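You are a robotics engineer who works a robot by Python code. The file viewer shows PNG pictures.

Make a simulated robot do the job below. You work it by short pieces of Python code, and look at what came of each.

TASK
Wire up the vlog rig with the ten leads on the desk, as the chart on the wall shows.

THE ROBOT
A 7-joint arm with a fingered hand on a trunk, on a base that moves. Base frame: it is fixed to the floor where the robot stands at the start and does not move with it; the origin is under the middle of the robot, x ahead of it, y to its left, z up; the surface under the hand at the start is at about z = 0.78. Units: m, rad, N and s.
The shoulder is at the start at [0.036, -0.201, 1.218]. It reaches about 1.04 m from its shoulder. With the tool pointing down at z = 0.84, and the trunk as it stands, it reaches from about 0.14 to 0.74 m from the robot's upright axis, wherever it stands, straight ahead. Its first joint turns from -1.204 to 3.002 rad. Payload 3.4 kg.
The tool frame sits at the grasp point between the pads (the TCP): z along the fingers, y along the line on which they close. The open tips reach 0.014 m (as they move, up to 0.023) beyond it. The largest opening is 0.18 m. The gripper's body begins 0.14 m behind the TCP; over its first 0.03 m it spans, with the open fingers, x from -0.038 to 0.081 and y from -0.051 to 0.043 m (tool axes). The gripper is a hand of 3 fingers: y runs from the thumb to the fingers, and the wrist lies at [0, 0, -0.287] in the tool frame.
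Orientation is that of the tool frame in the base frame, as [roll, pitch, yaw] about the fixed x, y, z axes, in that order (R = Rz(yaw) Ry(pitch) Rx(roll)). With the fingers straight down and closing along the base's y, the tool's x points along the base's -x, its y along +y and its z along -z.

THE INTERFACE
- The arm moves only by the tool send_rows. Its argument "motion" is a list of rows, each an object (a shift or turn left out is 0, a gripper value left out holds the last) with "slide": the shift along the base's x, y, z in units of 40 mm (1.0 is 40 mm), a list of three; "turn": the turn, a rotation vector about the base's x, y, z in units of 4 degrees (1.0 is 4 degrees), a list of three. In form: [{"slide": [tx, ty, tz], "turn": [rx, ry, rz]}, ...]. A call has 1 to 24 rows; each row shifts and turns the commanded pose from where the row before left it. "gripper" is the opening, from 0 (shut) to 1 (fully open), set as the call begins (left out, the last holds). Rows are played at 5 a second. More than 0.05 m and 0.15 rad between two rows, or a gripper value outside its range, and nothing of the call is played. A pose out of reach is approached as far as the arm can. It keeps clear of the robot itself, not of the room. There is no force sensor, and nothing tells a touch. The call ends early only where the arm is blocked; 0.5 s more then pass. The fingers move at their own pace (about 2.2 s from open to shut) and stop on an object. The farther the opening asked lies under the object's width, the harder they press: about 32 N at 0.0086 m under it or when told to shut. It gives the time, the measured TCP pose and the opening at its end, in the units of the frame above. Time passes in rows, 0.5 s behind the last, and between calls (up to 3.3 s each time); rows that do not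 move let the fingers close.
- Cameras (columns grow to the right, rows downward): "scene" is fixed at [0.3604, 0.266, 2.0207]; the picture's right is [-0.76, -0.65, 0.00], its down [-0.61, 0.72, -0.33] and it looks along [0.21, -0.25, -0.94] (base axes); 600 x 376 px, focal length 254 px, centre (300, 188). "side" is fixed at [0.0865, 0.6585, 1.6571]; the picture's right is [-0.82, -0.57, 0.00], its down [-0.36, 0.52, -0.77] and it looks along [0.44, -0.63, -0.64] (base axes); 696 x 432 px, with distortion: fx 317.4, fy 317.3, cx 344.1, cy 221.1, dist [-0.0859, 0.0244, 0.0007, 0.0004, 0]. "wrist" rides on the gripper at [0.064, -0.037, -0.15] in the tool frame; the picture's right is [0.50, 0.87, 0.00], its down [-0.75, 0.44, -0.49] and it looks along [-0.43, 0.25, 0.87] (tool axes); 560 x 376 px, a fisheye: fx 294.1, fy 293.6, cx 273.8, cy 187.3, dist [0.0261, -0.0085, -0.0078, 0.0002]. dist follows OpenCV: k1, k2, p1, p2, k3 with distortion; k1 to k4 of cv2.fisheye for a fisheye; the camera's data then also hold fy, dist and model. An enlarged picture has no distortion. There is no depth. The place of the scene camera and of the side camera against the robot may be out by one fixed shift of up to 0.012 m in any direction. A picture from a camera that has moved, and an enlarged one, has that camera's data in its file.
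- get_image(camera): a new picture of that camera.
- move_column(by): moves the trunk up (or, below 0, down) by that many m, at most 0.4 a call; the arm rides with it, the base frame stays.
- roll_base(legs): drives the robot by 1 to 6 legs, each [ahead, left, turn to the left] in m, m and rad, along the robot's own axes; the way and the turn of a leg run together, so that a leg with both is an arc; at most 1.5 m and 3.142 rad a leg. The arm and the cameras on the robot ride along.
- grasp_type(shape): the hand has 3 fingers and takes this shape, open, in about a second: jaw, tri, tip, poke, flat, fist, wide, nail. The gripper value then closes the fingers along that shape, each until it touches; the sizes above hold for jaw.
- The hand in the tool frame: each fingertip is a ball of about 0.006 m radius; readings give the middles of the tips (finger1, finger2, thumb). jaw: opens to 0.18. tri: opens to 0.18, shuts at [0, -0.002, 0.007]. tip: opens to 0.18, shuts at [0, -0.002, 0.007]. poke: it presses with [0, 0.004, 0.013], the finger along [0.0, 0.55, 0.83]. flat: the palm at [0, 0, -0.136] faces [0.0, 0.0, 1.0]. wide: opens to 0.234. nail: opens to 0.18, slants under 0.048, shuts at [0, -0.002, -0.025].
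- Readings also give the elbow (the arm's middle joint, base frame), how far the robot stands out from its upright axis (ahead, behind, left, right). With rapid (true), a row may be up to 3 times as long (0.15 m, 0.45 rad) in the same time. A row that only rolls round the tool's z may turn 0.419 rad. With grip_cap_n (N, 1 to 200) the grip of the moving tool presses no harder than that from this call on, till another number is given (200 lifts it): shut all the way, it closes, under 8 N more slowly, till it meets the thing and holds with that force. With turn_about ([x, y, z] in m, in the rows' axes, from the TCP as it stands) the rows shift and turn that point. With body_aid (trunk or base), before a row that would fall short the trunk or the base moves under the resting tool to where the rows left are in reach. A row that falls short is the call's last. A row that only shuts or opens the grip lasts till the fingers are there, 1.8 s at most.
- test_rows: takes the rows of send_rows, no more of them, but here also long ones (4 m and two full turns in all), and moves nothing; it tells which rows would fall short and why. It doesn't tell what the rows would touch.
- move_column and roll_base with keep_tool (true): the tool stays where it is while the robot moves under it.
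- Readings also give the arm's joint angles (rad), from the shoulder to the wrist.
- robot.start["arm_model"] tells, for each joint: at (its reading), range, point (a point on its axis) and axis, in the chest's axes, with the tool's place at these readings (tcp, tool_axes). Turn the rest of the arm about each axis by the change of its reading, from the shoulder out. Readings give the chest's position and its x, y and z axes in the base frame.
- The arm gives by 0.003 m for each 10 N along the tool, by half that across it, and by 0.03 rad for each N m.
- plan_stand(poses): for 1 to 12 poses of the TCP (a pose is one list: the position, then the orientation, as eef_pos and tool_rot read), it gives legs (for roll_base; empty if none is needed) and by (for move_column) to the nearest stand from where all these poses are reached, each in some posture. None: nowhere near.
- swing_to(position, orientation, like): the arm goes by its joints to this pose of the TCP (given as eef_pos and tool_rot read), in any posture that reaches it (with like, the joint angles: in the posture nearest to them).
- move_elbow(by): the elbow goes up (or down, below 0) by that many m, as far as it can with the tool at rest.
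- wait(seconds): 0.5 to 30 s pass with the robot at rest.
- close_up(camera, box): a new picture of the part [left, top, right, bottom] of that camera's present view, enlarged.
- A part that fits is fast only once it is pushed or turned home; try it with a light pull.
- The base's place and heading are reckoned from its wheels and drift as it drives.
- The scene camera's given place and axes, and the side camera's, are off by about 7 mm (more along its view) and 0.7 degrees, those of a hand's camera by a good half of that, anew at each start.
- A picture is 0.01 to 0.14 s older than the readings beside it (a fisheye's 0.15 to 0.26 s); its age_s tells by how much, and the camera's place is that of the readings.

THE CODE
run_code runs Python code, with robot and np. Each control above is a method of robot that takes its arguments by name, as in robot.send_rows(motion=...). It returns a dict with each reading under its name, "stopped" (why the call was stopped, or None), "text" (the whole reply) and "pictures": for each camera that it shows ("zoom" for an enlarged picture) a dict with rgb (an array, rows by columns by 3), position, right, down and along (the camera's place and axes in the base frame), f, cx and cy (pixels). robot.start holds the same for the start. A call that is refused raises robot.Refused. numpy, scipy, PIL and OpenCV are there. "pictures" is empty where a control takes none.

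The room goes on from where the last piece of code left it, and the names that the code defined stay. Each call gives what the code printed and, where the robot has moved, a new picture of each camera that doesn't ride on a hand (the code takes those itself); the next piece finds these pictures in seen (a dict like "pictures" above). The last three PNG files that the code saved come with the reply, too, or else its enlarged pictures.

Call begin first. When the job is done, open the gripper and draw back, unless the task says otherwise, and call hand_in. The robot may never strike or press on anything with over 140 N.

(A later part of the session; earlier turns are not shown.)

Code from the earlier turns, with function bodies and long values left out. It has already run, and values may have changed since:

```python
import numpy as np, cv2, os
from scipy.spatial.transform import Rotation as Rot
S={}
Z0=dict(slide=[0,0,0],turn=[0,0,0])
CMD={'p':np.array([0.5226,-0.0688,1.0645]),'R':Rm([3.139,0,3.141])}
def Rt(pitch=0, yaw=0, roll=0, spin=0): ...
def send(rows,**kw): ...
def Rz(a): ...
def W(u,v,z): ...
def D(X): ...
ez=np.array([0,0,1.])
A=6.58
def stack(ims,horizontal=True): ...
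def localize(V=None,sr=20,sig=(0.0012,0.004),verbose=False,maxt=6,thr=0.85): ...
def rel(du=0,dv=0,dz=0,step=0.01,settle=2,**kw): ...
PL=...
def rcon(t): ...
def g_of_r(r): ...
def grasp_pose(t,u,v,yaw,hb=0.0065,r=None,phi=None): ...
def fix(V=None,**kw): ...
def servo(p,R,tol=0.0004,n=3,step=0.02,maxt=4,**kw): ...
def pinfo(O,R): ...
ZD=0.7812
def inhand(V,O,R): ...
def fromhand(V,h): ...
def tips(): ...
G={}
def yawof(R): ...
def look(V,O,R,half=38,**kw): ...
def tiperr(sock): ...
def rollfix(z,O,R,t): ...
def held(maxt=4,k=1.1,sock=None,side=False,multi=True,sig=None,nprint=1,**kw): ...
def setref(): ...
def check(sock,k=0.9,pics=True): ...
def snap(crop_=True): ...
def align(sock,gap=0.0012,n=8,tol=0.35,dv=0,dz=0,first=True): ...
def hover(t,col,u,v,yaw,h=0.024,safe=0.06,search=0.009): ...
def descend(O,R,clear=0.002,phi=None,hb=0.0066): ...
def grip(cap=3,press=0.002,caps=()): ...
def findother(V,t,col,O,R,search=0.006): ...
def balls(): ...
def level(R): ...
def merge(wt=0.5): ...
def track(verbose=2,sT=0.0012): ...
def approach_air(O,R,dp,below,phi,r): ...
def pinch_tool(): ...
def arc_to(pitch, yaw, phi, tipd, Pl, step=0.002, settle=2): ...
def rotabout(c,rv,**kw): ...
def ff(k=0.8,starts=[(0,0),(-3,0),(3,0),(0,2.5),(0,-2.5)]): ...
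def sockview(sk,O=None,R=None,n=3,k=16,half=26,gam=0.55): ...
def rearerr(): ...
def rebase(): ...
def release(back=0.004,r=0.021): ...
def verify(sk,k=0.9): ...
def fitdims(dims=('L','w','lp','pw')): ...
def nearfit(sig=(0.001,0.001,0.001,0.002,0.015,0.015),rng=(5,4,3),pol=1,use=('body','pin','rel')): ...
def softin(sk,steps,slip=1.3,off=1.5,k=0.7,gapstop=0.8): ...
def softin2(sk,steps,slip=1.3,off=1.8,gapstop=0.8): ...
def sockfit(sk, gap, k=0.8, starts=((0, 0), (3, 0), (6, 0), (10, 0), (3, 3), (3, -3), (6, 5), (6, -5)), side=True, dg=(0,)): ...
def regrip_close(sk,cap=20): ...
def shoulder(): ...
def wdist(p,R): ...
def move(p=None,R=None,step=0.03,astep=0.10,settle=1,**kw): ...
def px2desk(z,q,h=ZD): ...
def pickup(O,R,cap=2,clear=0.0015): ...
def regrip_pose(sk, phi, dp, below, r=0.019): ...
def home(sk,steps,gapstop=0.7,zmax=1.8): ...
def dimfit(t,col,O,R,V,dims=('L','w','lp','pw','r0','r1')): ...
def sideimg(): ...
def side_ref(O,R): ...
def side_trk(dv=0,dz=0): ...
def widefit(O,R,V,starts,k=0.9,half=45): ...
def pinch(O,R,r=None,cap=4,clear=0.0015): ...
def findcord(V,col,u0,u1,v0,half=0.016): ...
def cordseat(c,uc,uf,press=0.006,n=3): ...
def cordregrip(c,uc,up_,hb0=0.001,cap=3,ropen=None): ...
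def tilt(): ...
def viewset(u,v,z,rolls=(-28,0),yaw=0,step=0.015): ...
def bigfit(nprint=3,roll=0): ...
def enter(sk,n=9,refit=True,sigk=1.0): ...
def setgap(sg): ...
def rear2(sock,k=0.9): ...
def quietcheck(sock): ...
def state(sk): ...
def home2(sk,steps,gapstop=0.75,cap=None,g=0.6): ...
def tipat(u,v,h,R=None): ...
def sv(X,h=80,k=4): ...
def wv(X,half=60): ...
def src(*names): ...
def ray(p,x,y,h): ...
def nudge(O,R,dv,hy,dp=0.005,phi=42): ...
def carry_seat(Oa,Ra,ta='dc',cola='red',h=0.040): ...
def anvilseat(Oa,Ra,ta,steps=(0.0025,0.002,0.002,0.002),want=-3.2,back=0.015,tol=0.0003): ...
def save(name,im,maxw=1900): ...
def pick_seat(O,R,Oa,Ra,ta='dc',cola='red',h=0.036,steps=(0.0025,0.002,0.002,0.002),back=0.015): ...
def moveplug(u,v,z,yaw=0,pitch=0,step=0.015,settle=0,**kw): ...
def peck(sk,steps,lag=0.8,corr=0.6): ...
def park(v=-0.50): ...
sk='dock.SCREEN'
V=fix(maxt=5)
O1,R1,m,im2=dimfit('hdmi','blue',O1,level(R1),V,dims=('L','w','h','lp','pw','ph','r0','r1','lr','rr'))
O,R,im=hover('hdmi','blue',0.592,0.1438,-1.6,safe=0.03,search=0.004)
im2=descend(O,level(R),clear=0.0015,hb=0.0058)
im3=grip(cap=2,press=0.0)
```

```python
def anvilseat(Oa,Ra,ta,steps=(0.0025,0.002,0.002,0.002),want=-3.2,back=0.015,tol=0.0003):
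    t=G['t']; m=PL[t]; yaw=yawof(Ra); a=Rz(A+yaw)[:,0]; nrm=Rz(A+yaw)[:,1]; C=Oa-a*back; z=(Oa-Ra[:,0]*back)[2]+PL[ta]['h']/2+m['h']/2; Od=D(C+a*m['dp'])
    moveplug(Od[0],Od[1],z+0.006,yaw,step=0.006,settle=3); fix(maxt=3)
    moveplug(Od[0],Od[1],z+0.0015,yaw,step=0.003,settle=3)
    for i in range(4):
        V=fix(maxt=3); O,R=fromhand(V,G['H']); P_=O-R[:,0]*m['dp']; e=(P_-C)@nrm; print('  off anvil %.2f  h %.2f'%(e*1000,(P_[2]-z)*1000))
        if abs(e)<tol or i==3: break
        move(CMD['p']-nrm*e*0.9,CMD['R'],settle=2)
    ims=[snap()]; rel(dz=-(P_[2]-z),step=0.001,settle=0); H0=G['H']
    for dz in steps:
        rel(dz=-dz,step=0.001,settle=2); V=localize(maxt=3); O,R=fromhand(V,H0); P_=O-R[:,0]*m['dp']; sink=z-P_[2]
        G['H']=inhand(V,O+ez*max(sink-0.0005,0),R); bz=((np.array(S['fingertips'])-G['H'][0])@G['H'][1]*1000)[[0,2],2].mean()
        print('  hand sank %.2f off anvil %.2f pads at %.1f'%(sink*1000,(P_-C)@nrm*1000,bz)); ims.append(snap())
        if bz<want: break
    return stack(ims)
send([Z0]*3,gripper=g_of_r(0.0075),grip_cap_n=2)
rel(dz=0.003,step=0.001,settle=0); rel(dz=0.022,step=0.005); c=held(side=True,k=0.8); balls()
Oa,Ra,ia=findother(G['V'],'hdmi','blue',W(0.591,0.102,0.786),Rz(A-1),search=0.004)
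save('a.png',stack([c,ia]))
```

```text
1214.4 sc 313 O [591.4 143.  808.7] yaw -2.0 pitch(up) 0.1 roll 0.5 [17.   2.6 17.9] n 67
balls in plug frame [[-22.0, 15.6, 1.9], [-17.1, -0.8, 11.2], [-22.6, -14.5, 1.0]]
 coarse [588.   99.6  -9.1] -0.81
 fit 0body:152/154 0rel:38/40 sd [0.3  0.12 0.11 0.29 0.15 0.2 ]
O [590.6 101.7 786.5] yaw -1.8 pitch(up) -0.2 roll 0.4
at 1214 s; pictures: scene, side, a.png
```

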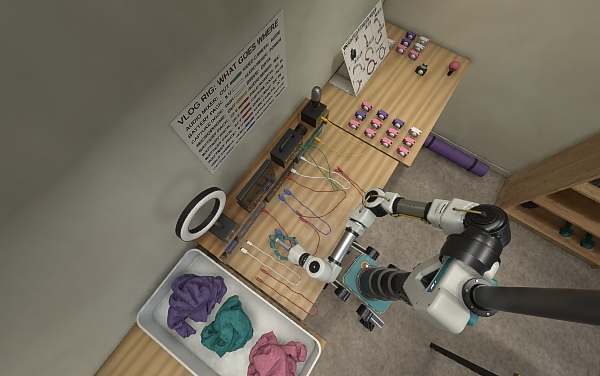

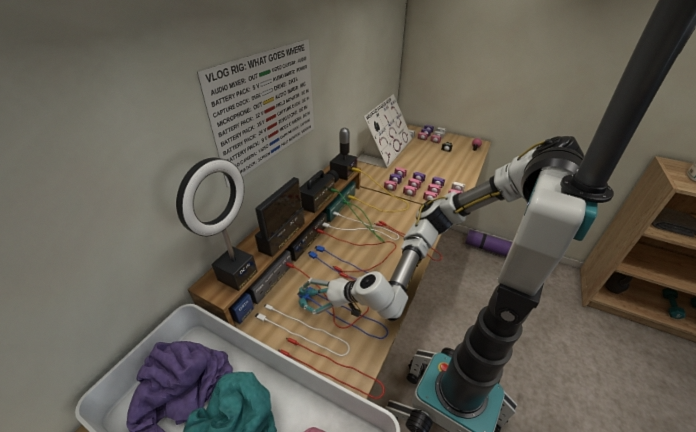

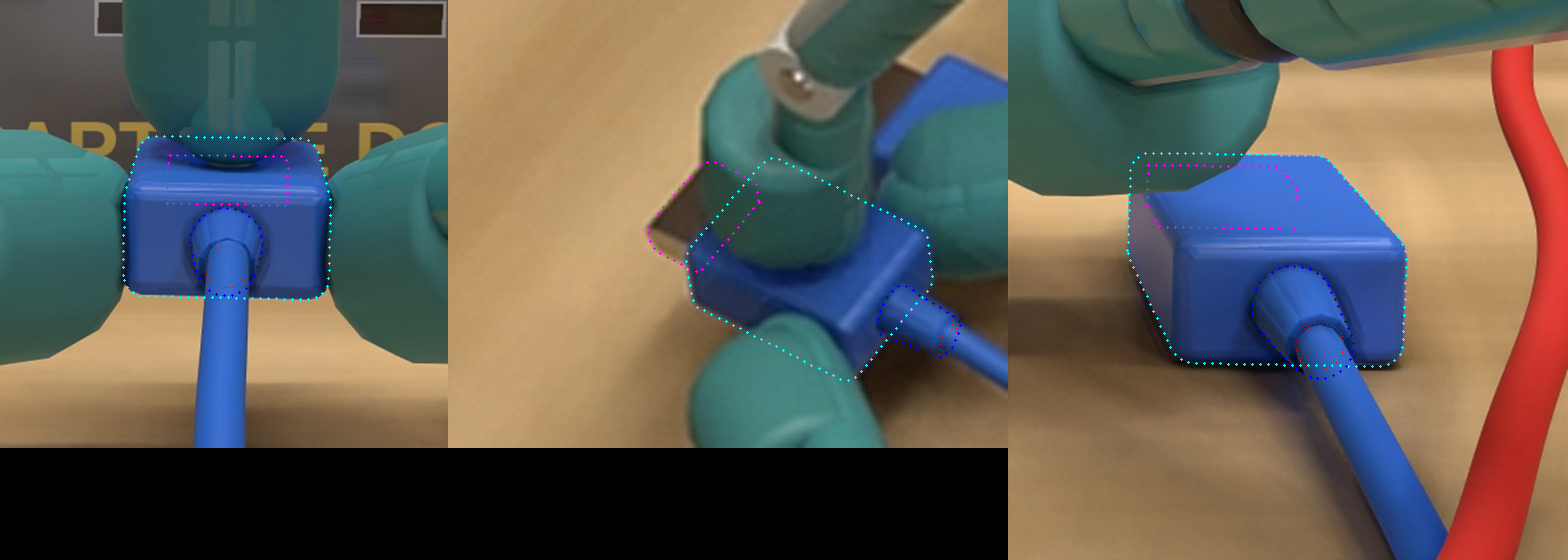

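```python
moveplug(0.591,0.102,0.812,-1.8,step=0.01)
c=anvilseat(Oa,level(Ra),'hdmi',steps=(0.002,0.002,0.0015,0.0015),want=-1.8,back=0.019,tol=0.001); save('b.png',c)
rel(dz=0.005,step=0.002,settle=0); rel(dz=0.02,step=0.006); d=held(side=True); balls(); save('c.png',d)
```

```text
off anvil 0.48  h 1.27
1218.3 sides [16.9 17.3] top 2.1 z [7.4 5.5 6.3] 0.0159
  hand sank 0.75 off anvil 0.02 pads at 2.3
1219.9 sides [16.9 17.3] top 2.1 z [7.4 5.5 6.3] 0.0163
  hand sank 1.92 off anvil -0.12 pads at 1.1
1220.9 sides [16.9 17.3] top 4.7 z [7.4 6.6 6.3] 0.0164
  hand sank 2.35 off anvil -0.09 pads at 0.8
1221.8 sides [17.4 17.3] top 4.7 z [8.2 6.6 6.3] 0.016
  hand sank 2.98 off anvil 0.02 pads at 0.4
1222.7 sides [17.  17.3] top 6.1 z [6.7 7.2 6.3] 0.0161
1224.8 sc 261 O [591.9 100.5 815.4] yaw -4.1 pitch(up) -1.1 roll -1.1 [17.5  3.4 17.3] n 71
balls in plug frame [[-22.1, 16.5, 1.4], [-16.4, 0.4, 10.7], [-22.2, -14.7, 0.8]]
at 1225 s; pictures: scene, side, b.png, c.png
```

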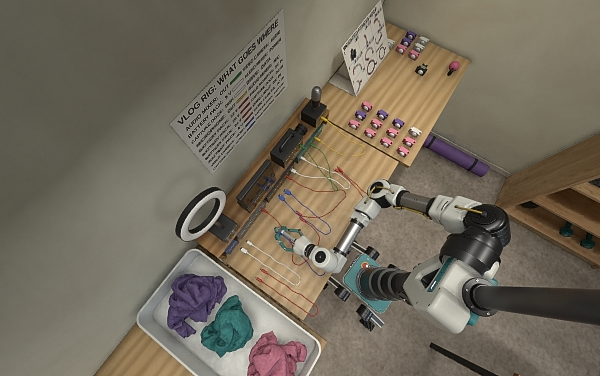

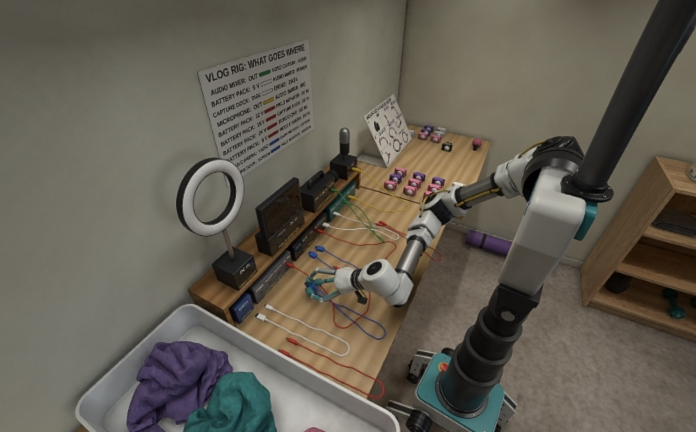

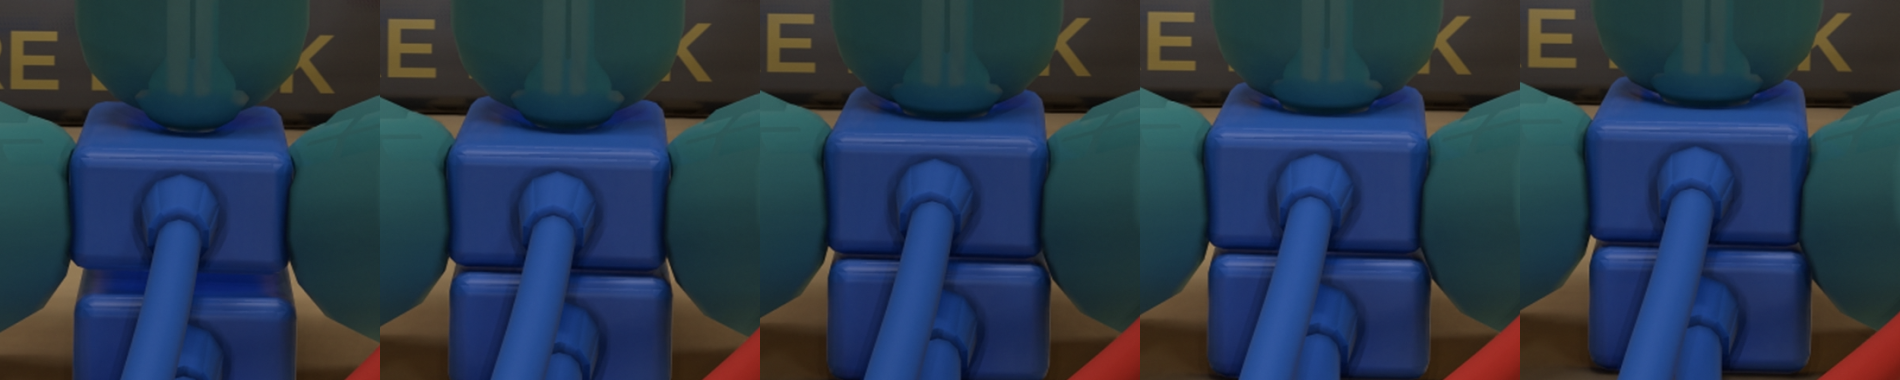

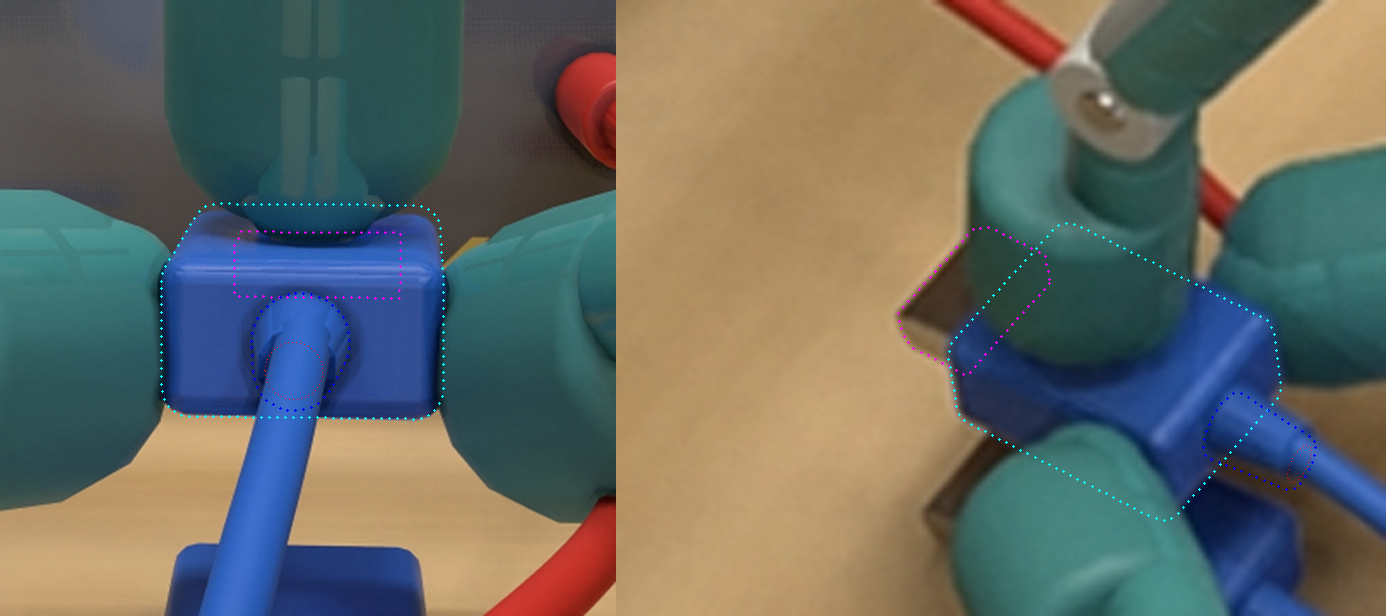

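```python
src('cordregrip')
def boxregrip(Oa,Ra,ta,want=-2.0,back=0.017,under=0.0045,cap=3,za=None):
    t=G['t']; m=PL[t]; yaw=yawof(Ra); a=Rz(A+yaw)[:,0]; C=Oa-a*back; z=(Oa[2]+PL[ta]['h']/2 if za is None else za)+m['h']/2; Od=D(C+a*m['dp'])
    moveplug(Od[0],Od[1],z+0.005,yaw,step=0.006,settle=3); fix(maxt=3)
    moveplug(Od[0],Od[1],z+0.001,yaw,step=0.003,settle=3); V=fix(maxt=3); O,R=fromhand(V,G['H']); rel(dz=z-(O-R[:,0]*m['dp'])[2]-0.0003,step=0.001)
    ims=[snap()]; ro=rcon(t)+0.0008; send([Z0]*2,gripper=g_of_r(ro)); V=fix(maxt=4)
    O=W(Od[0],Od[1],z); O,R,z1=look(V,O,Rz(A+yaw),sig=(0.001,0.002,0.001,0.02,0.02,0.06),rng=(12,8,5,3,3)); print(pinfo(O,R)); ims.append(snap())
    o=D(O); pg,Rg=grasp_pose(t,o[0],o[1],yawof(R),hb=(O-R[:,0]*m['dp'])[2]-ZD+want/1000,r=rcon(t)); V=servo(pg,Rg,n=3,step=0.002,tol=0.0006); ims.append(snap())
    send([Z0],gripper=g_of_r(rcon(t)-under),grip_cap_n=cap); send([Z0]*6); V=fix(maxt=4)
    O,R,z1=look(V,O,R,sig=(0.001,0.002,0.001,0.02,0.02,0.06),rng=(12,8,5,3,3)); G['H']=inhand(V,O,R); G['O'],G['R'],G['V']=O,R,V; print(pinfo(O,R)); balls(); ims.append(snap())
    return stack(ims)
Oa,Ra,ia=findother(G['V'],'hdmi','blue',Oa,Ra,search=0.003) if False else (Oa,Ra,None)
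c=boxregrip(Oa,level(Ra),'hdmi'); save('b.png',c)
rel(dz=0.005,step=0.002,settle=0); rel(dz=0.02,step=0.006); d=held(side=True); balls(); save('c.png',d)
```

```text
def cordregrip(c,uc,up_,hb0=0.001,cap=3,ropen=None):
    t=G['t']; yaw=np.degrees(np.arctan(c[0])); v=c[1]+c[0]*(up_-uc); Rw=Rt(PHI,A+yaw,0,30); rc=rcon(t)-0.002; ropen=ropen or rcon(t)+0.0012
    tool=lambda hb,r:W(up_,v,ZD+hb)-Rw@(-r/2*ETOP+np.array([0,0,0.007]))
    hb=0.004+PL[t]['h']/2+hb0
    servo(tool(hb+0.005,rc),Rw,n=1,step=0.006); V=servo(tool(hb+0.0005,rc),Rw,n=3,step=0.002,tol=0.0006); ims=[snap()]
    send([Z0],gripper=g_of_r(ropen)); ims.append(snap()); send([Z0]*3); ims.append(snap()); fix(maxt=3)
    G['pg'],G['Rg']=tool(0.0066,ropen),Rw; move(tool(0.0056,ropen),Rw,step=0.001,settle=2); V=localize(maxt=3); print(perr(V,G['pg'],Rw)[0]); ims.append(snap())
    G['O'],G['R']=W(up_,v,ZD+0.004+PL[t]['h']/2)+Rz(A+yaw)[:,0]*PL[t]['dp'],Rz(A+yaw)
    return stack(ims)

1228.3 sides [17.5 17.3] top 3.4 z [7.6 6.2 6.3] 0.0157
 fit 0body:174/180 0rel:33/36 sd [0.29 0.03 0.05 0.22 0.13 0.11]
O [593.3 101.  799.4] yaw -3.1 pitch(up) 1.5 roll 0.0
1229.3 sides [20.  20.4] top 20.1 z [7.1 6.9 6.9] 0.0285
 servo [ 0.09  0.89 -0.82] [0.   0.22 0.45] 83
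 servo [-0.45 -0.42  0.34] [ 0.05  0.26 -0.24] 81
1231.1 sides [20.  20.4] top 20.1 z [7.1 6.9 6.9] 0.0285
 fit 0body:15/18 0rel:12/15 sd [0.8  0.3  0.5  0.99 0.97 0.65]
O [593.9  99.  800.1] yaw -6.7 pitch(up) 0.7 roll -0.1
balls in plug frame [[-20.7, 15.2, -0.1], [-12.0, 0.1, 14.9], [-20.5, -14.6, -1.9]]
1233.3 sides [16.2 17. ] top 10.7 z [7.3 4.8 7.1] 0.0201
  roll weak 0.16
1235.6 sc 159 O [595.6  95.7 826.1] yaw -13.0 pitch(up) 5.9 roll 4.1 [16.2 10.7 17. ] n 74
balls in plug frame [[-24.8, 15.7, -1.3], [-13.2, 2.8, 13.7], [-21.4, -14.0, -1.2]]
at 1236 s; pictures: scene, side, b.png, c.png
```

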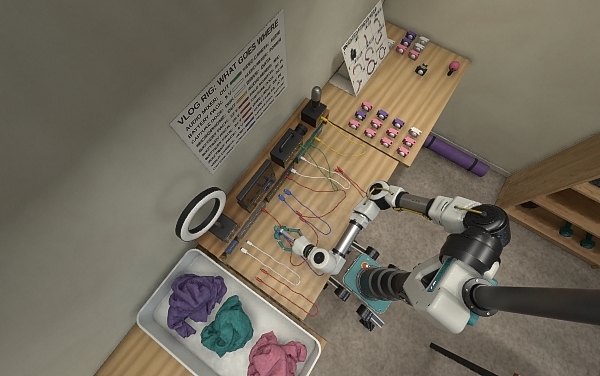

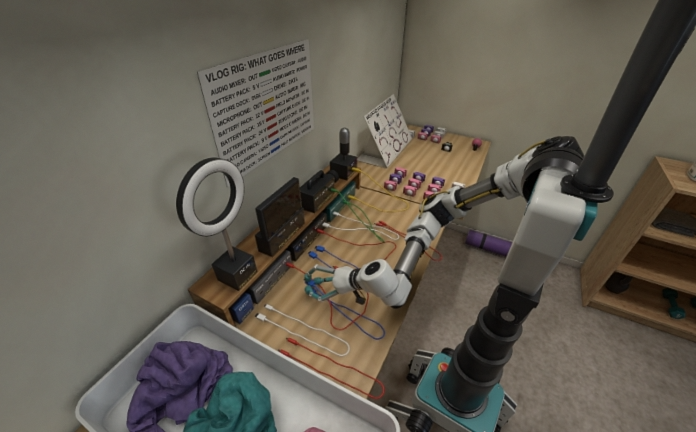

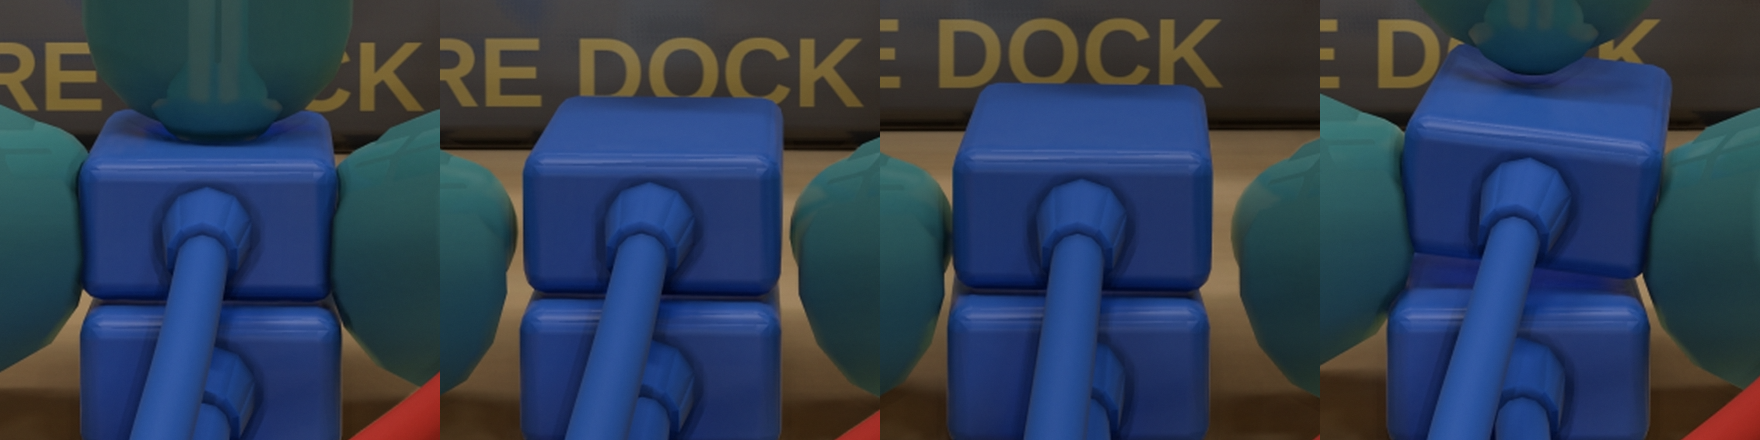

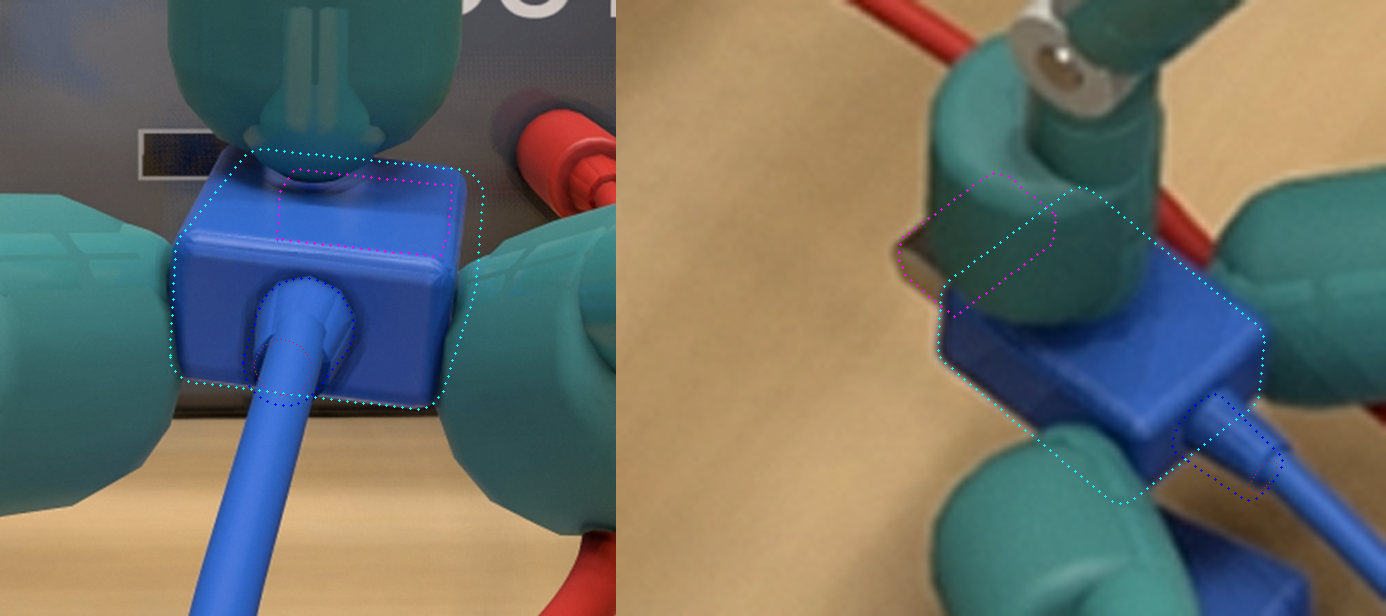

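```python
rel(dz=-0.016,step=0.006); ims=[snap()]
for cap in (5,8,12):
    send([Z0]*4,grip_cap_n=cap); ims.append(snap())
save('a.png',stack(ims))
```

```text
1236.6 sides [16.2 17. ] top 10.7 z [7.3 4.8 7.1] 0.0201
1237.5 sides [15.2 17. ] top 8.3 z [6.8 5.6 7.1] 0.0188
1238.4 sides [15.2 17. ] top 8.3 z [6.8 5.6 7.1] 0.0188
1239.3 sides [15.2 17. ] top 8.3 z [6.8 5.6 7.1] 0.0188
at 1239 s; pictures: scene, side, a.png
```

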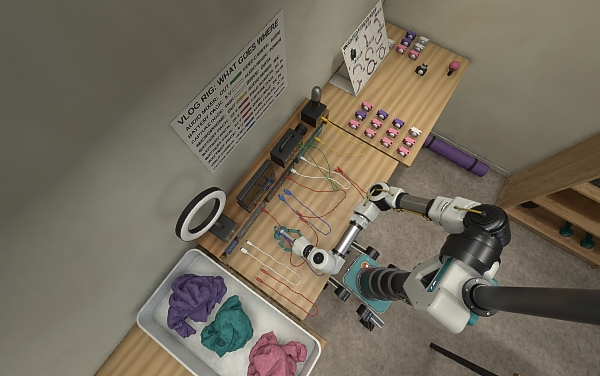

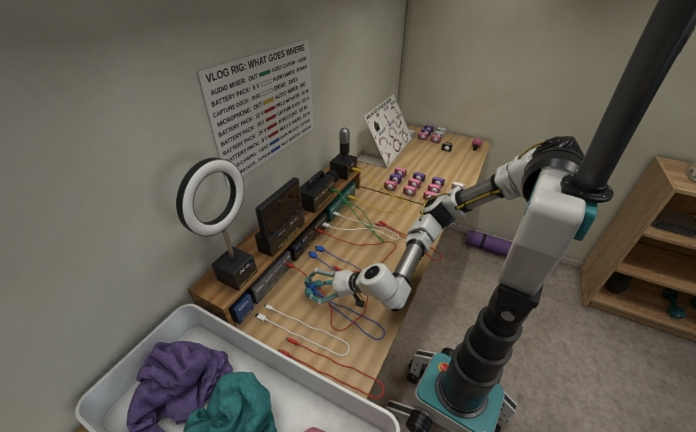

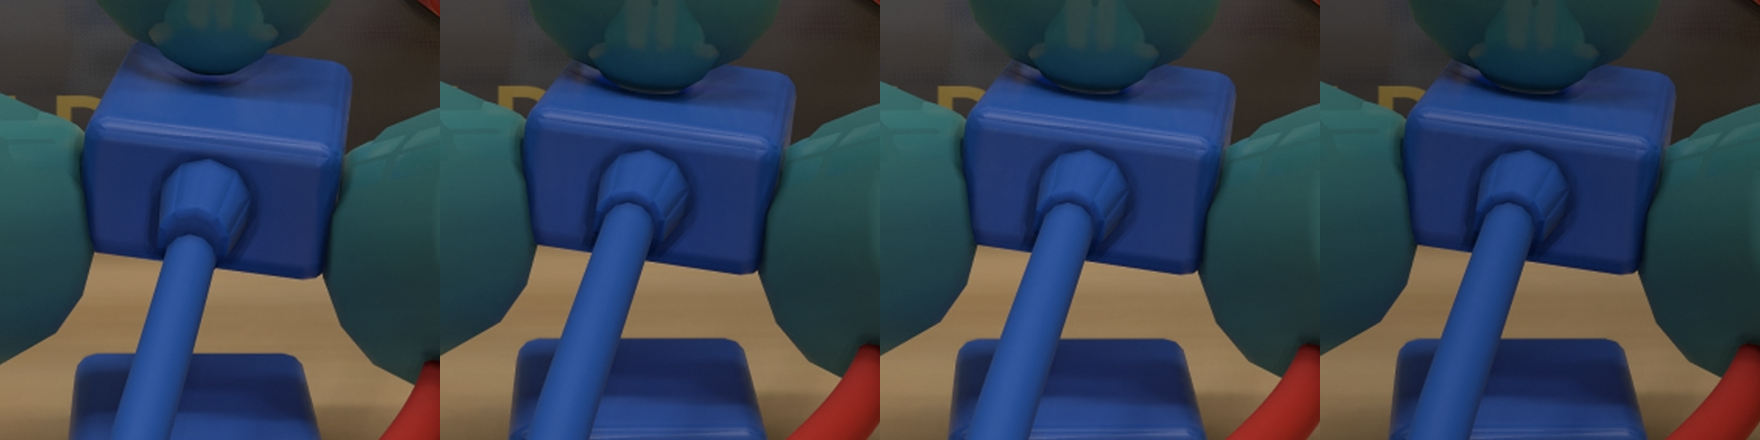

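```python
ims=[]; send([Z0],gripper=0.0,grip_cap_n=6); ims.append(snap())
for cap in (9,12,16):
    send([Z0]*4,grip_cap_n=cap); ims.append(snap())
    if tips()[[0,2]].mean()<13: break
save('a.png',stack(ims))
```

```text
1240.2 sides [16.6 15.7] top 8.3 z [7.5 5.6 7.5] 0.0167
1241.2 sides [15.6 15.7] top 5.9 z [8.1 5.6 7.5] 0.0163
1242.1 sides [15.6 15.7] top 5.9 z [8.1 5.6 7.5] 0.0156
1243.0 sides [15.6 15.6] top 5.6 z [8.1 4.6 7.5] 0.0162
at 1243 s; pictures: scene, side, a.png
```

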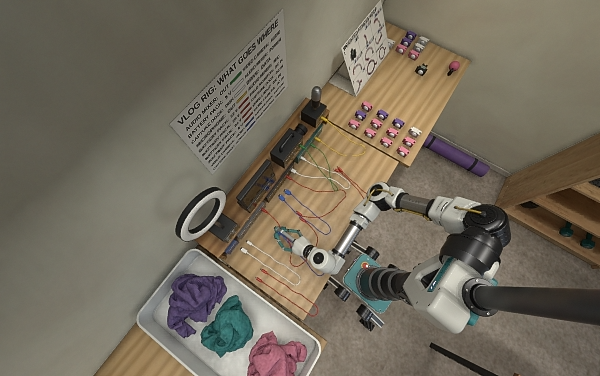

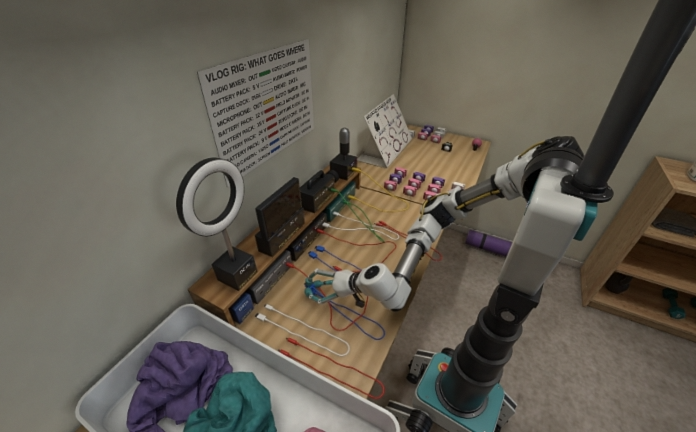

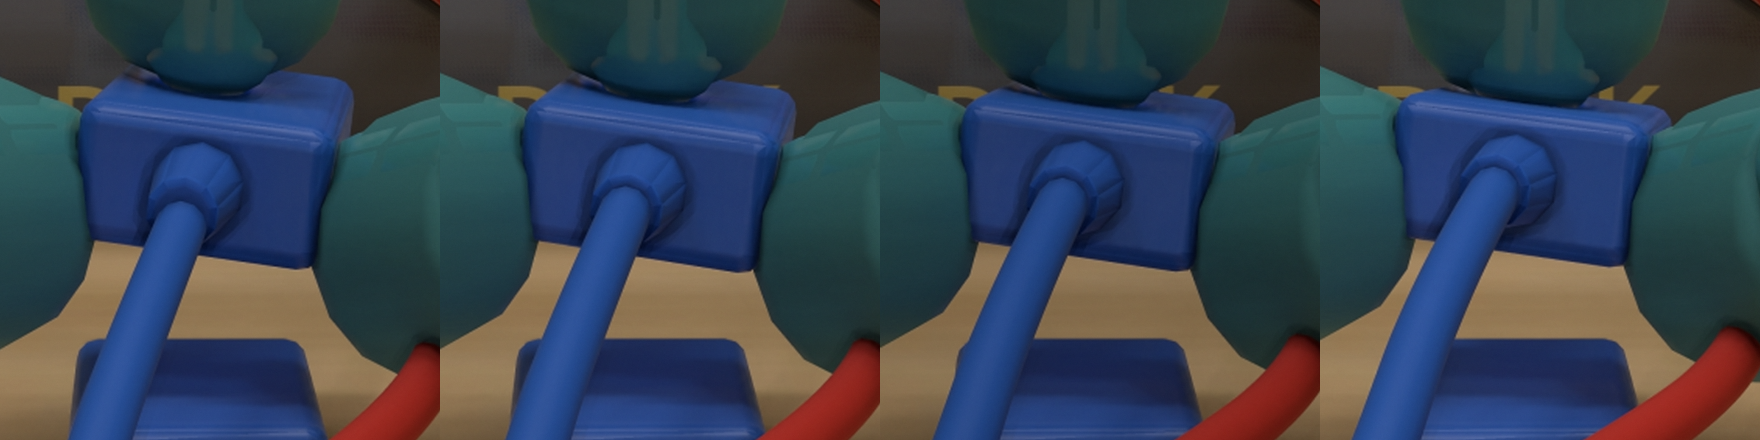

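```python
send([Z0]*2,grip_cap_n=5); rel(dz=0.025,step=0.008)
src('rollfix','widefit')
V=fix(maxt=4); O,R=fromhand(V,G['H']); P_=O-R[:,0]*0.021
R=Rz(A-8)@Rot.from_euler('yx',[8,7],degrees=True).as_matrix()[:, :]; G['H']=inhand(V,P_+R[:,0]*0.021,R)
d=held(side=True); balls(); save('c.png',d)
```

```text
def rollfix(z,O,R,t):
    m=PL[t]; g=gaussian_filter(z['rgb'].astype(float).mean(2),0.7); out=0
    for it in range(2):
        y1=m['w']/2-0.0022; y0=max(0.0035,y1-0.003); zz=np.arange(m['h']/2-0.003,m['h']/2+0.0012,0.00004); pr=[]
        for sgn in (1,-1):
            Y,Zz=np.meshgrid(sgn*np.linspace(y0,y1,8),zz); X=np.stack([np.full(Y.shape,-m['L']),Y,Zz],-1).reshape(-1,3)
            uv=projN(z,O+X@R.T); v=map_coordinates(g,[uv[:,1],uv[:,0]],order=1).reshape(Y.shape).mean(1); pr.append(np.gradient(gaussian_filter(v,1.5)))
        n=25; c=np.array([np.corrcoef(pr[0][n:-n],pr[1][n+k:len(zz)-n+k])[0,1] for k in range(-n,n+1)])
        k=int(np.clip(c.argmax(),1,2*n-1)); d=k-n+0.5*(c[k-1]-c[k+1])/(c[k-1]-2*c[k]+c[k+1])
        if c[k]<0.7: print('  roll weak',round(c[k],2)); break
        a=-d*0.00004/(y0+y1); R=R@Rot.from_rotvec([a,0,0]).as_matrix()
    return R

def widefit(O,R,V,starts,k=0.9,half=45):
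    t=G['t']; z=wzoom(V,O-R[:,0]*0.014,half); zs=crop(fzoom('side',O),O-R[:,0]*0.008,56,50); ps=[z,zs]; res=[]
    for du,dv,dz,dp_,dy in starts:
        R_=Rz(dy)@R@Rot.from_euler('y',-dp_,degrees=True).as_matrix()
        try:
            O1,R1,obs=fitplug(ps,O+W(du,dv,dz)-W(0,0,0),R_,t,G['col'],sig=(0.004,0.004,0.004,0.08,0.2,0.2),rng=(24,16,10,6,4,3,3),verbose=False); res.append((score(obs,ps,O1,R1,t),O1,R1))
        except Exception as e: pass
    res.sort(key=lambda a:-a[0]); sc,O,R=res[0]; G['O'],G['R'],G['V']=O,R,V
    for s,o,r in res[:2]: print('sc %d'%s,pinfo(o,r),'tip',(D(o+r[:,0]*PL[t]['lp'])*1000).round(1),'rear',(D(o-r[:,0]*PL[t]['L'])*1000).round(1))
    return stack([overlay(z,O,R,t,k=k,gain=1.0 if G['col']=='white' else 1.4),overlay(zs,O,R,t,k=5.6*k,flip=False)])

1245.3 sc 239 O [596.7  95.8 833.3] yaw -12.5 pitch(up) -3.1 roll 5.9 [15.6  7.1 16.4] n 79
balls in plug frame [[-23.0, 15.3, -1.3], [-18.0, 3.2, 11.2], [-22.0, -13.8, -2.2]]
at 1245 s; pictures: scene, side, c.png
```

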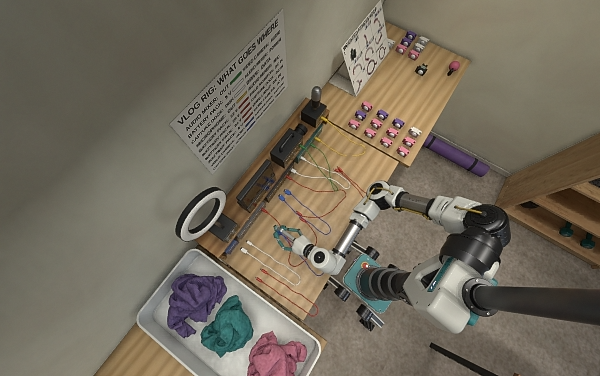

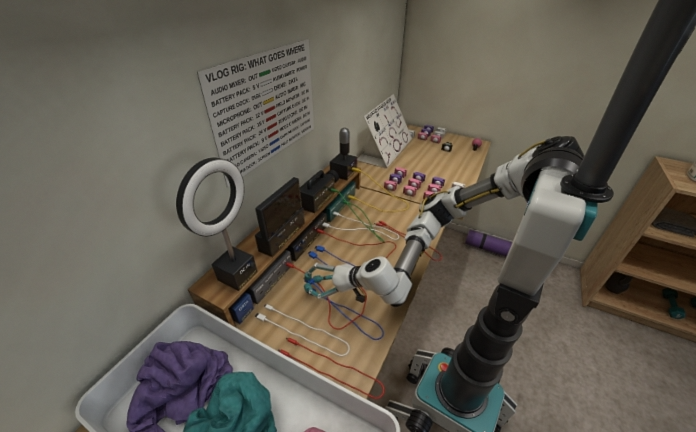

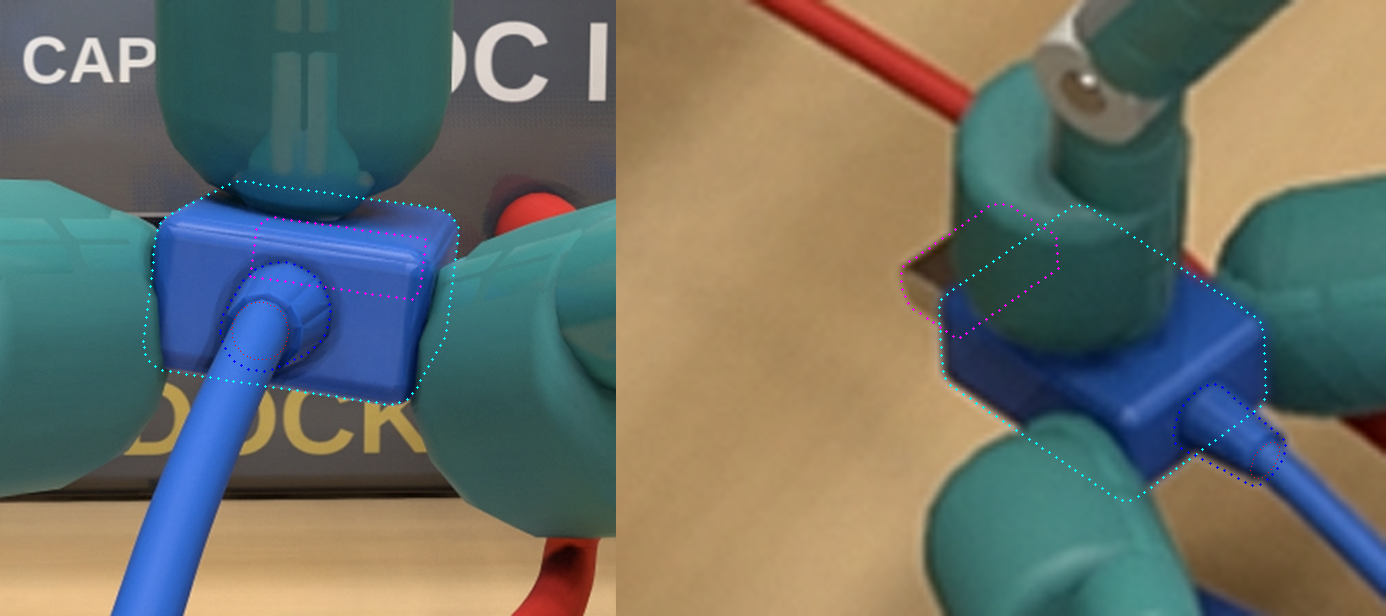

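```python
viewset(0.62,0.13,0.84,yaw=22,rolls=(-30,0),step=0.012); im=bigfit(); save('a.png',im)
O,R=G['O'],G['R']; R2=rollfix(G['mv'][0],O,R,'hdmi'); print(pinfo(O,R2))
```

```text
n [72, 60]
 fit 0body:77/77 0rel:15/33 1body:34/34 1pin:38/38 2body:27/27 2pin:41/41 sd [0.06 0.06 0.04 0.28 0.11 0.19]
sc 640 O [619.  130.8 840.3] yaw 22.6 pitch(up) -0.8 roll 0.1
sc 636 O [619.  130.8 840.3] yaw 22.8 pitch(up) -0.8 roll 0.3
sc 634 O [618.9 130.8 840.3] yaw 22.4 pitch(up) -0.4 roll 0.6
balls in plug frame [[-22.9, 15.4, -1.4], [-18.1, 1.9, 11.4], [-22.2, -13.8, -2.1]]
tilt 57.6
O [619.  130.8 840.3] yaw 22.6 pitch(up) -0.8 roll -0.4
at 1252 s; pictures: scene, side, a.png
```

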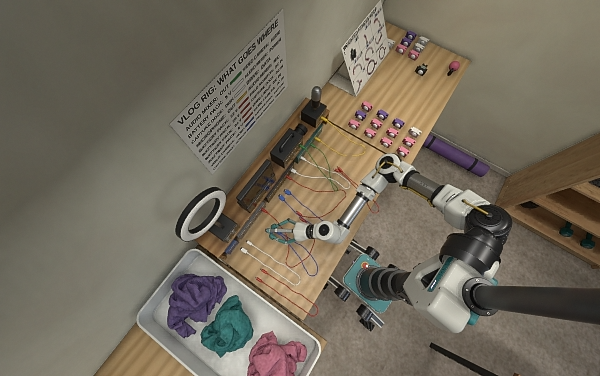

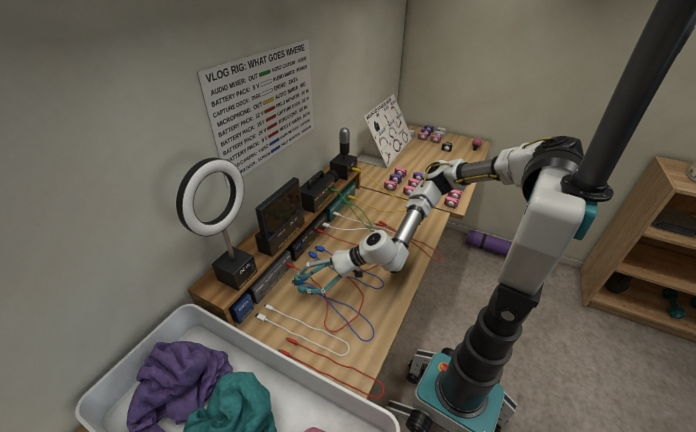

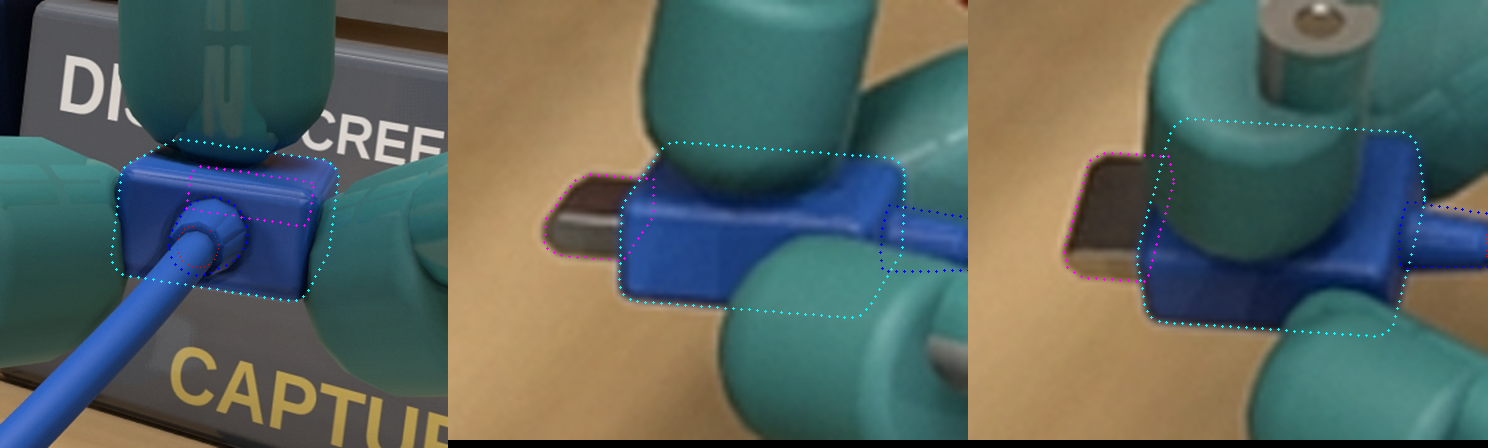

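```python
moveplug(0.65,0.1555,0.825,0,step=0.012,settle=2); check(sk,pics=False)
align(sk,gap=0.002,n=3,tol=0.4); a=check(sk); O1,R1=nearfit(); save('a.png',a); save('b.png',sockview(sk,G['O'],G['R'],half=28,k=11))
```

```text
1254.4 tip [-43.88   0.14   8.34] gap 52.8 ypr 0.0 0.0 0.1 rear shift left -0.03 up -0.08 (0.89) [15.6  6.9 16.4] n 64
1256.5 tip [-12.43  -0.29  -0.6 ] gap 21.3 ypr -0.2 0.1 0.2 rear shift left -0.26 up 0.18 (0.86) [15.6  7.1 16.4] n 49
1258.0 tip [-4.67  0.85  0.43] gap 13.6 ypr -0.2 0.3 -0.2 rear shift left -0.11 up -0.04 (0.90) [15.6  7.  16.4] n 47
1258.9 tip [-3.19  0.23  0.42] gap 12.1 ypr -0.2 0.3 -0.2 rear shift left -0.21 up -0.10 (0.90) [15.6  7.  16.4] n 47
1259.6 tip [-2.38 -0.06  0.52] gap 11.3 ypr -0.2 0.3 -0.2 rear shift left -0.21 up -0.10 (0.90) [15.6  7.  16.4] n 47
1260.3 tip [-2.39 -0.09  0.46] gap 11.3 ypr -0.2 0.3 -0.2 rear shift left -0.19 up -0.15 (0.93) [15.6  7.  16.4] n 47
1260.3 tip [-2.38 -0.09  0.46] gap 11.3 ypr -0.2 0.3 -0.2 rear shift left -0.18 up -0.15 (0.93) [15.6  7.  16.4] n 47
 fit 0body:33/39 0rel:9/22 1body:38/38 1pin:19/19 sd [0.13 0.1  0.16 0.11 0.38 0.28]
O [692.7 155.6 816.1] yaw 0.7 pitch(up) -0.7 roll -0.2 tip [-2.5   0.26 -0.16]
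at 1260 s; pictures: scene, side, a.png, b.png
```

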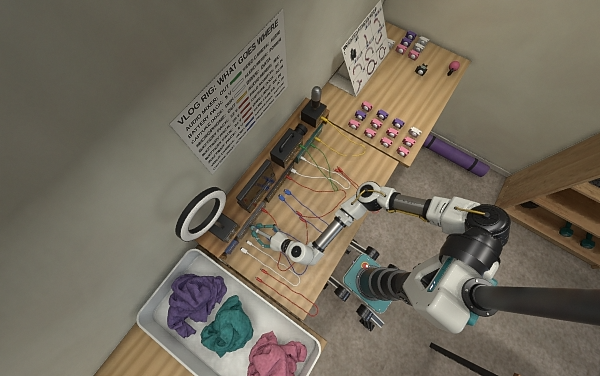

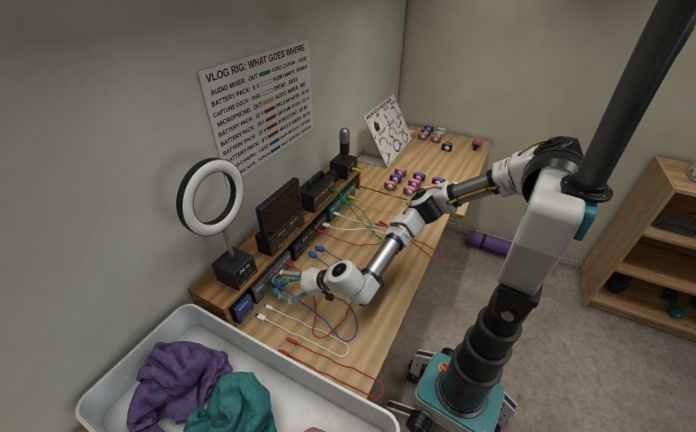

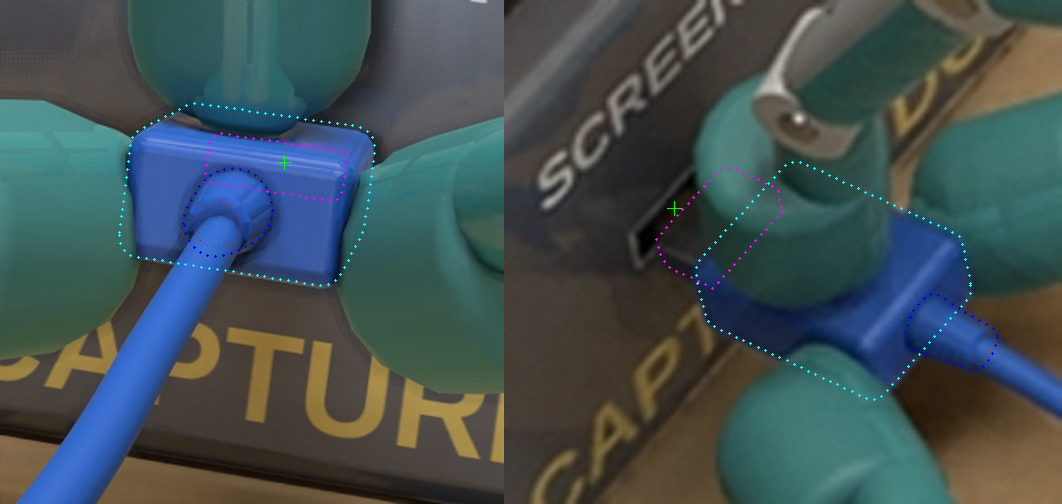

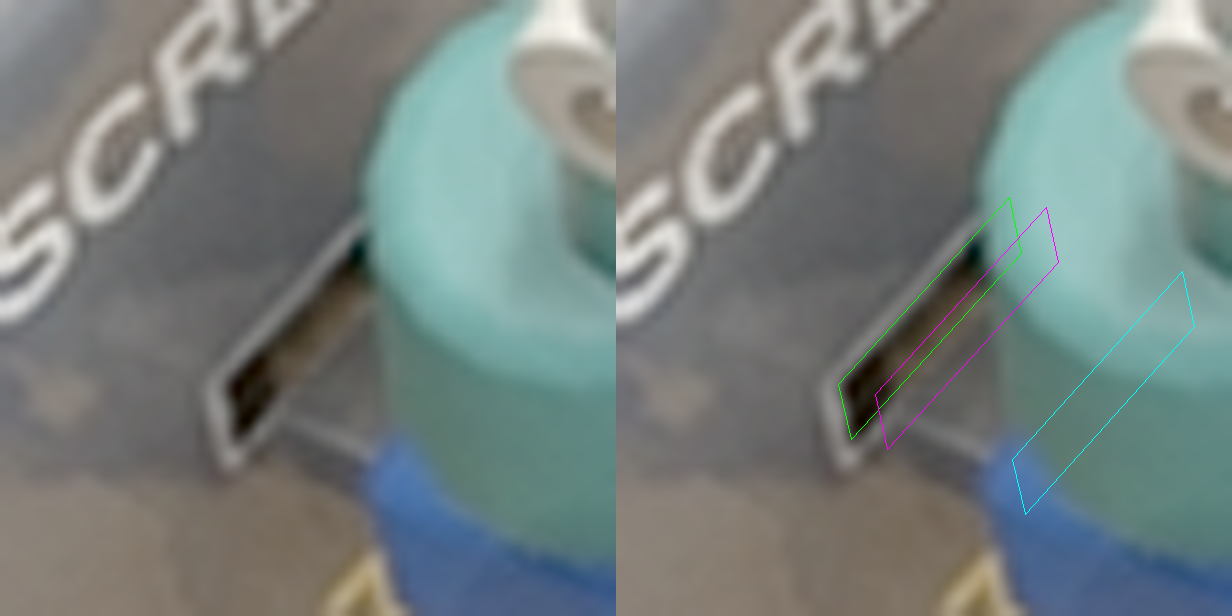

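```python
def enter2(sk,n=7):
    align(sk,gap=0.0015,n=4,tol=0.3,first=False); s0=sockview(sk,G['O'],G['R'],half=28,k=9)
    side_ref(G['O'],G['R']); G['sref']['v']=tiperr(sk)[1]
    peck(sk,[0.001]*n); balls()
    return np.vstack([s0,sockview(sk,G['O'],G['R'],half=28,k=9)])
G['H']=inhand(G['V'],O1,R1); setref(); check(sk,pics=False)
im=enter2(sk); save('a.png',im)
```

```text
1260.3 tip [-2.5   0.26 -0.16] gap 11.4 ypr 0.7 -0.7 -0.2 rear shift left -0.00 up -0.00 (0.99) [15.6  7.  16.4] n 47
   SIDE gap 11.4 (moved 0.0, z 0.0) ncc 1.00
1261.2 tip [-1.25 -0.14 -1.29] gap 10.2 ypr 0.7 -0.7 -0.2 rear shift left 0.20 up 0.30 (0.92) [15.6  6.4 16.4] n 47
   SIDE gap 9.5 (moved 1.9, z -0.7) ncc 0.99
1262.1 tip [-0.55 -0.06 -0.22] gap 9.5 ypr 0.7 -0.7 -0.2 rear shift left 0.24 up 0.21 (0.95) [15.6  6.4 16.4] n 47
   SIDE gap 9.3 (moved 2.1, z 0.3) ncc 0.99
1263.0 tip [ 0.16  0.1  -0.15] gap 8.7 ypr 0.7 -0.7 -0.2 rear shift left 0.28 up 0.19 (0.95) [15.6  6.4 16.4] n 48
   SIDE gap 8.5 (moved 2.9, z -0.0) ncc 0.99
1264.0 tip [ 1.17 -0.01  0.11] gap 7.7 ypr 0.7 -0.7 -0.2 rear shift left -0.05 up -0.21 (0.97) [15.6  6.7 16.4] n 47
   SIDE gap 8.4 (moved 3.0, z 0.9) ncc 0.99
1264.9 tip [1.57 0.13 0.34] gap 7.3 ypr 0.7 -0.6 -0.2 rear shift left -0.17 up -0.39 (0.97) [15.1  6.7 16.4] n 38
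   SIDE gap 8.2 (moved 3.2, z 1.1) ncc 0.99
  blocked
balls in plug frame [[-22.4, 14.7, -2.0], [-16.9, 2.6, 10.4], [-22.2, -13.7, -2.0]]
at 1265 s; pictures: scene, side, a.png
```

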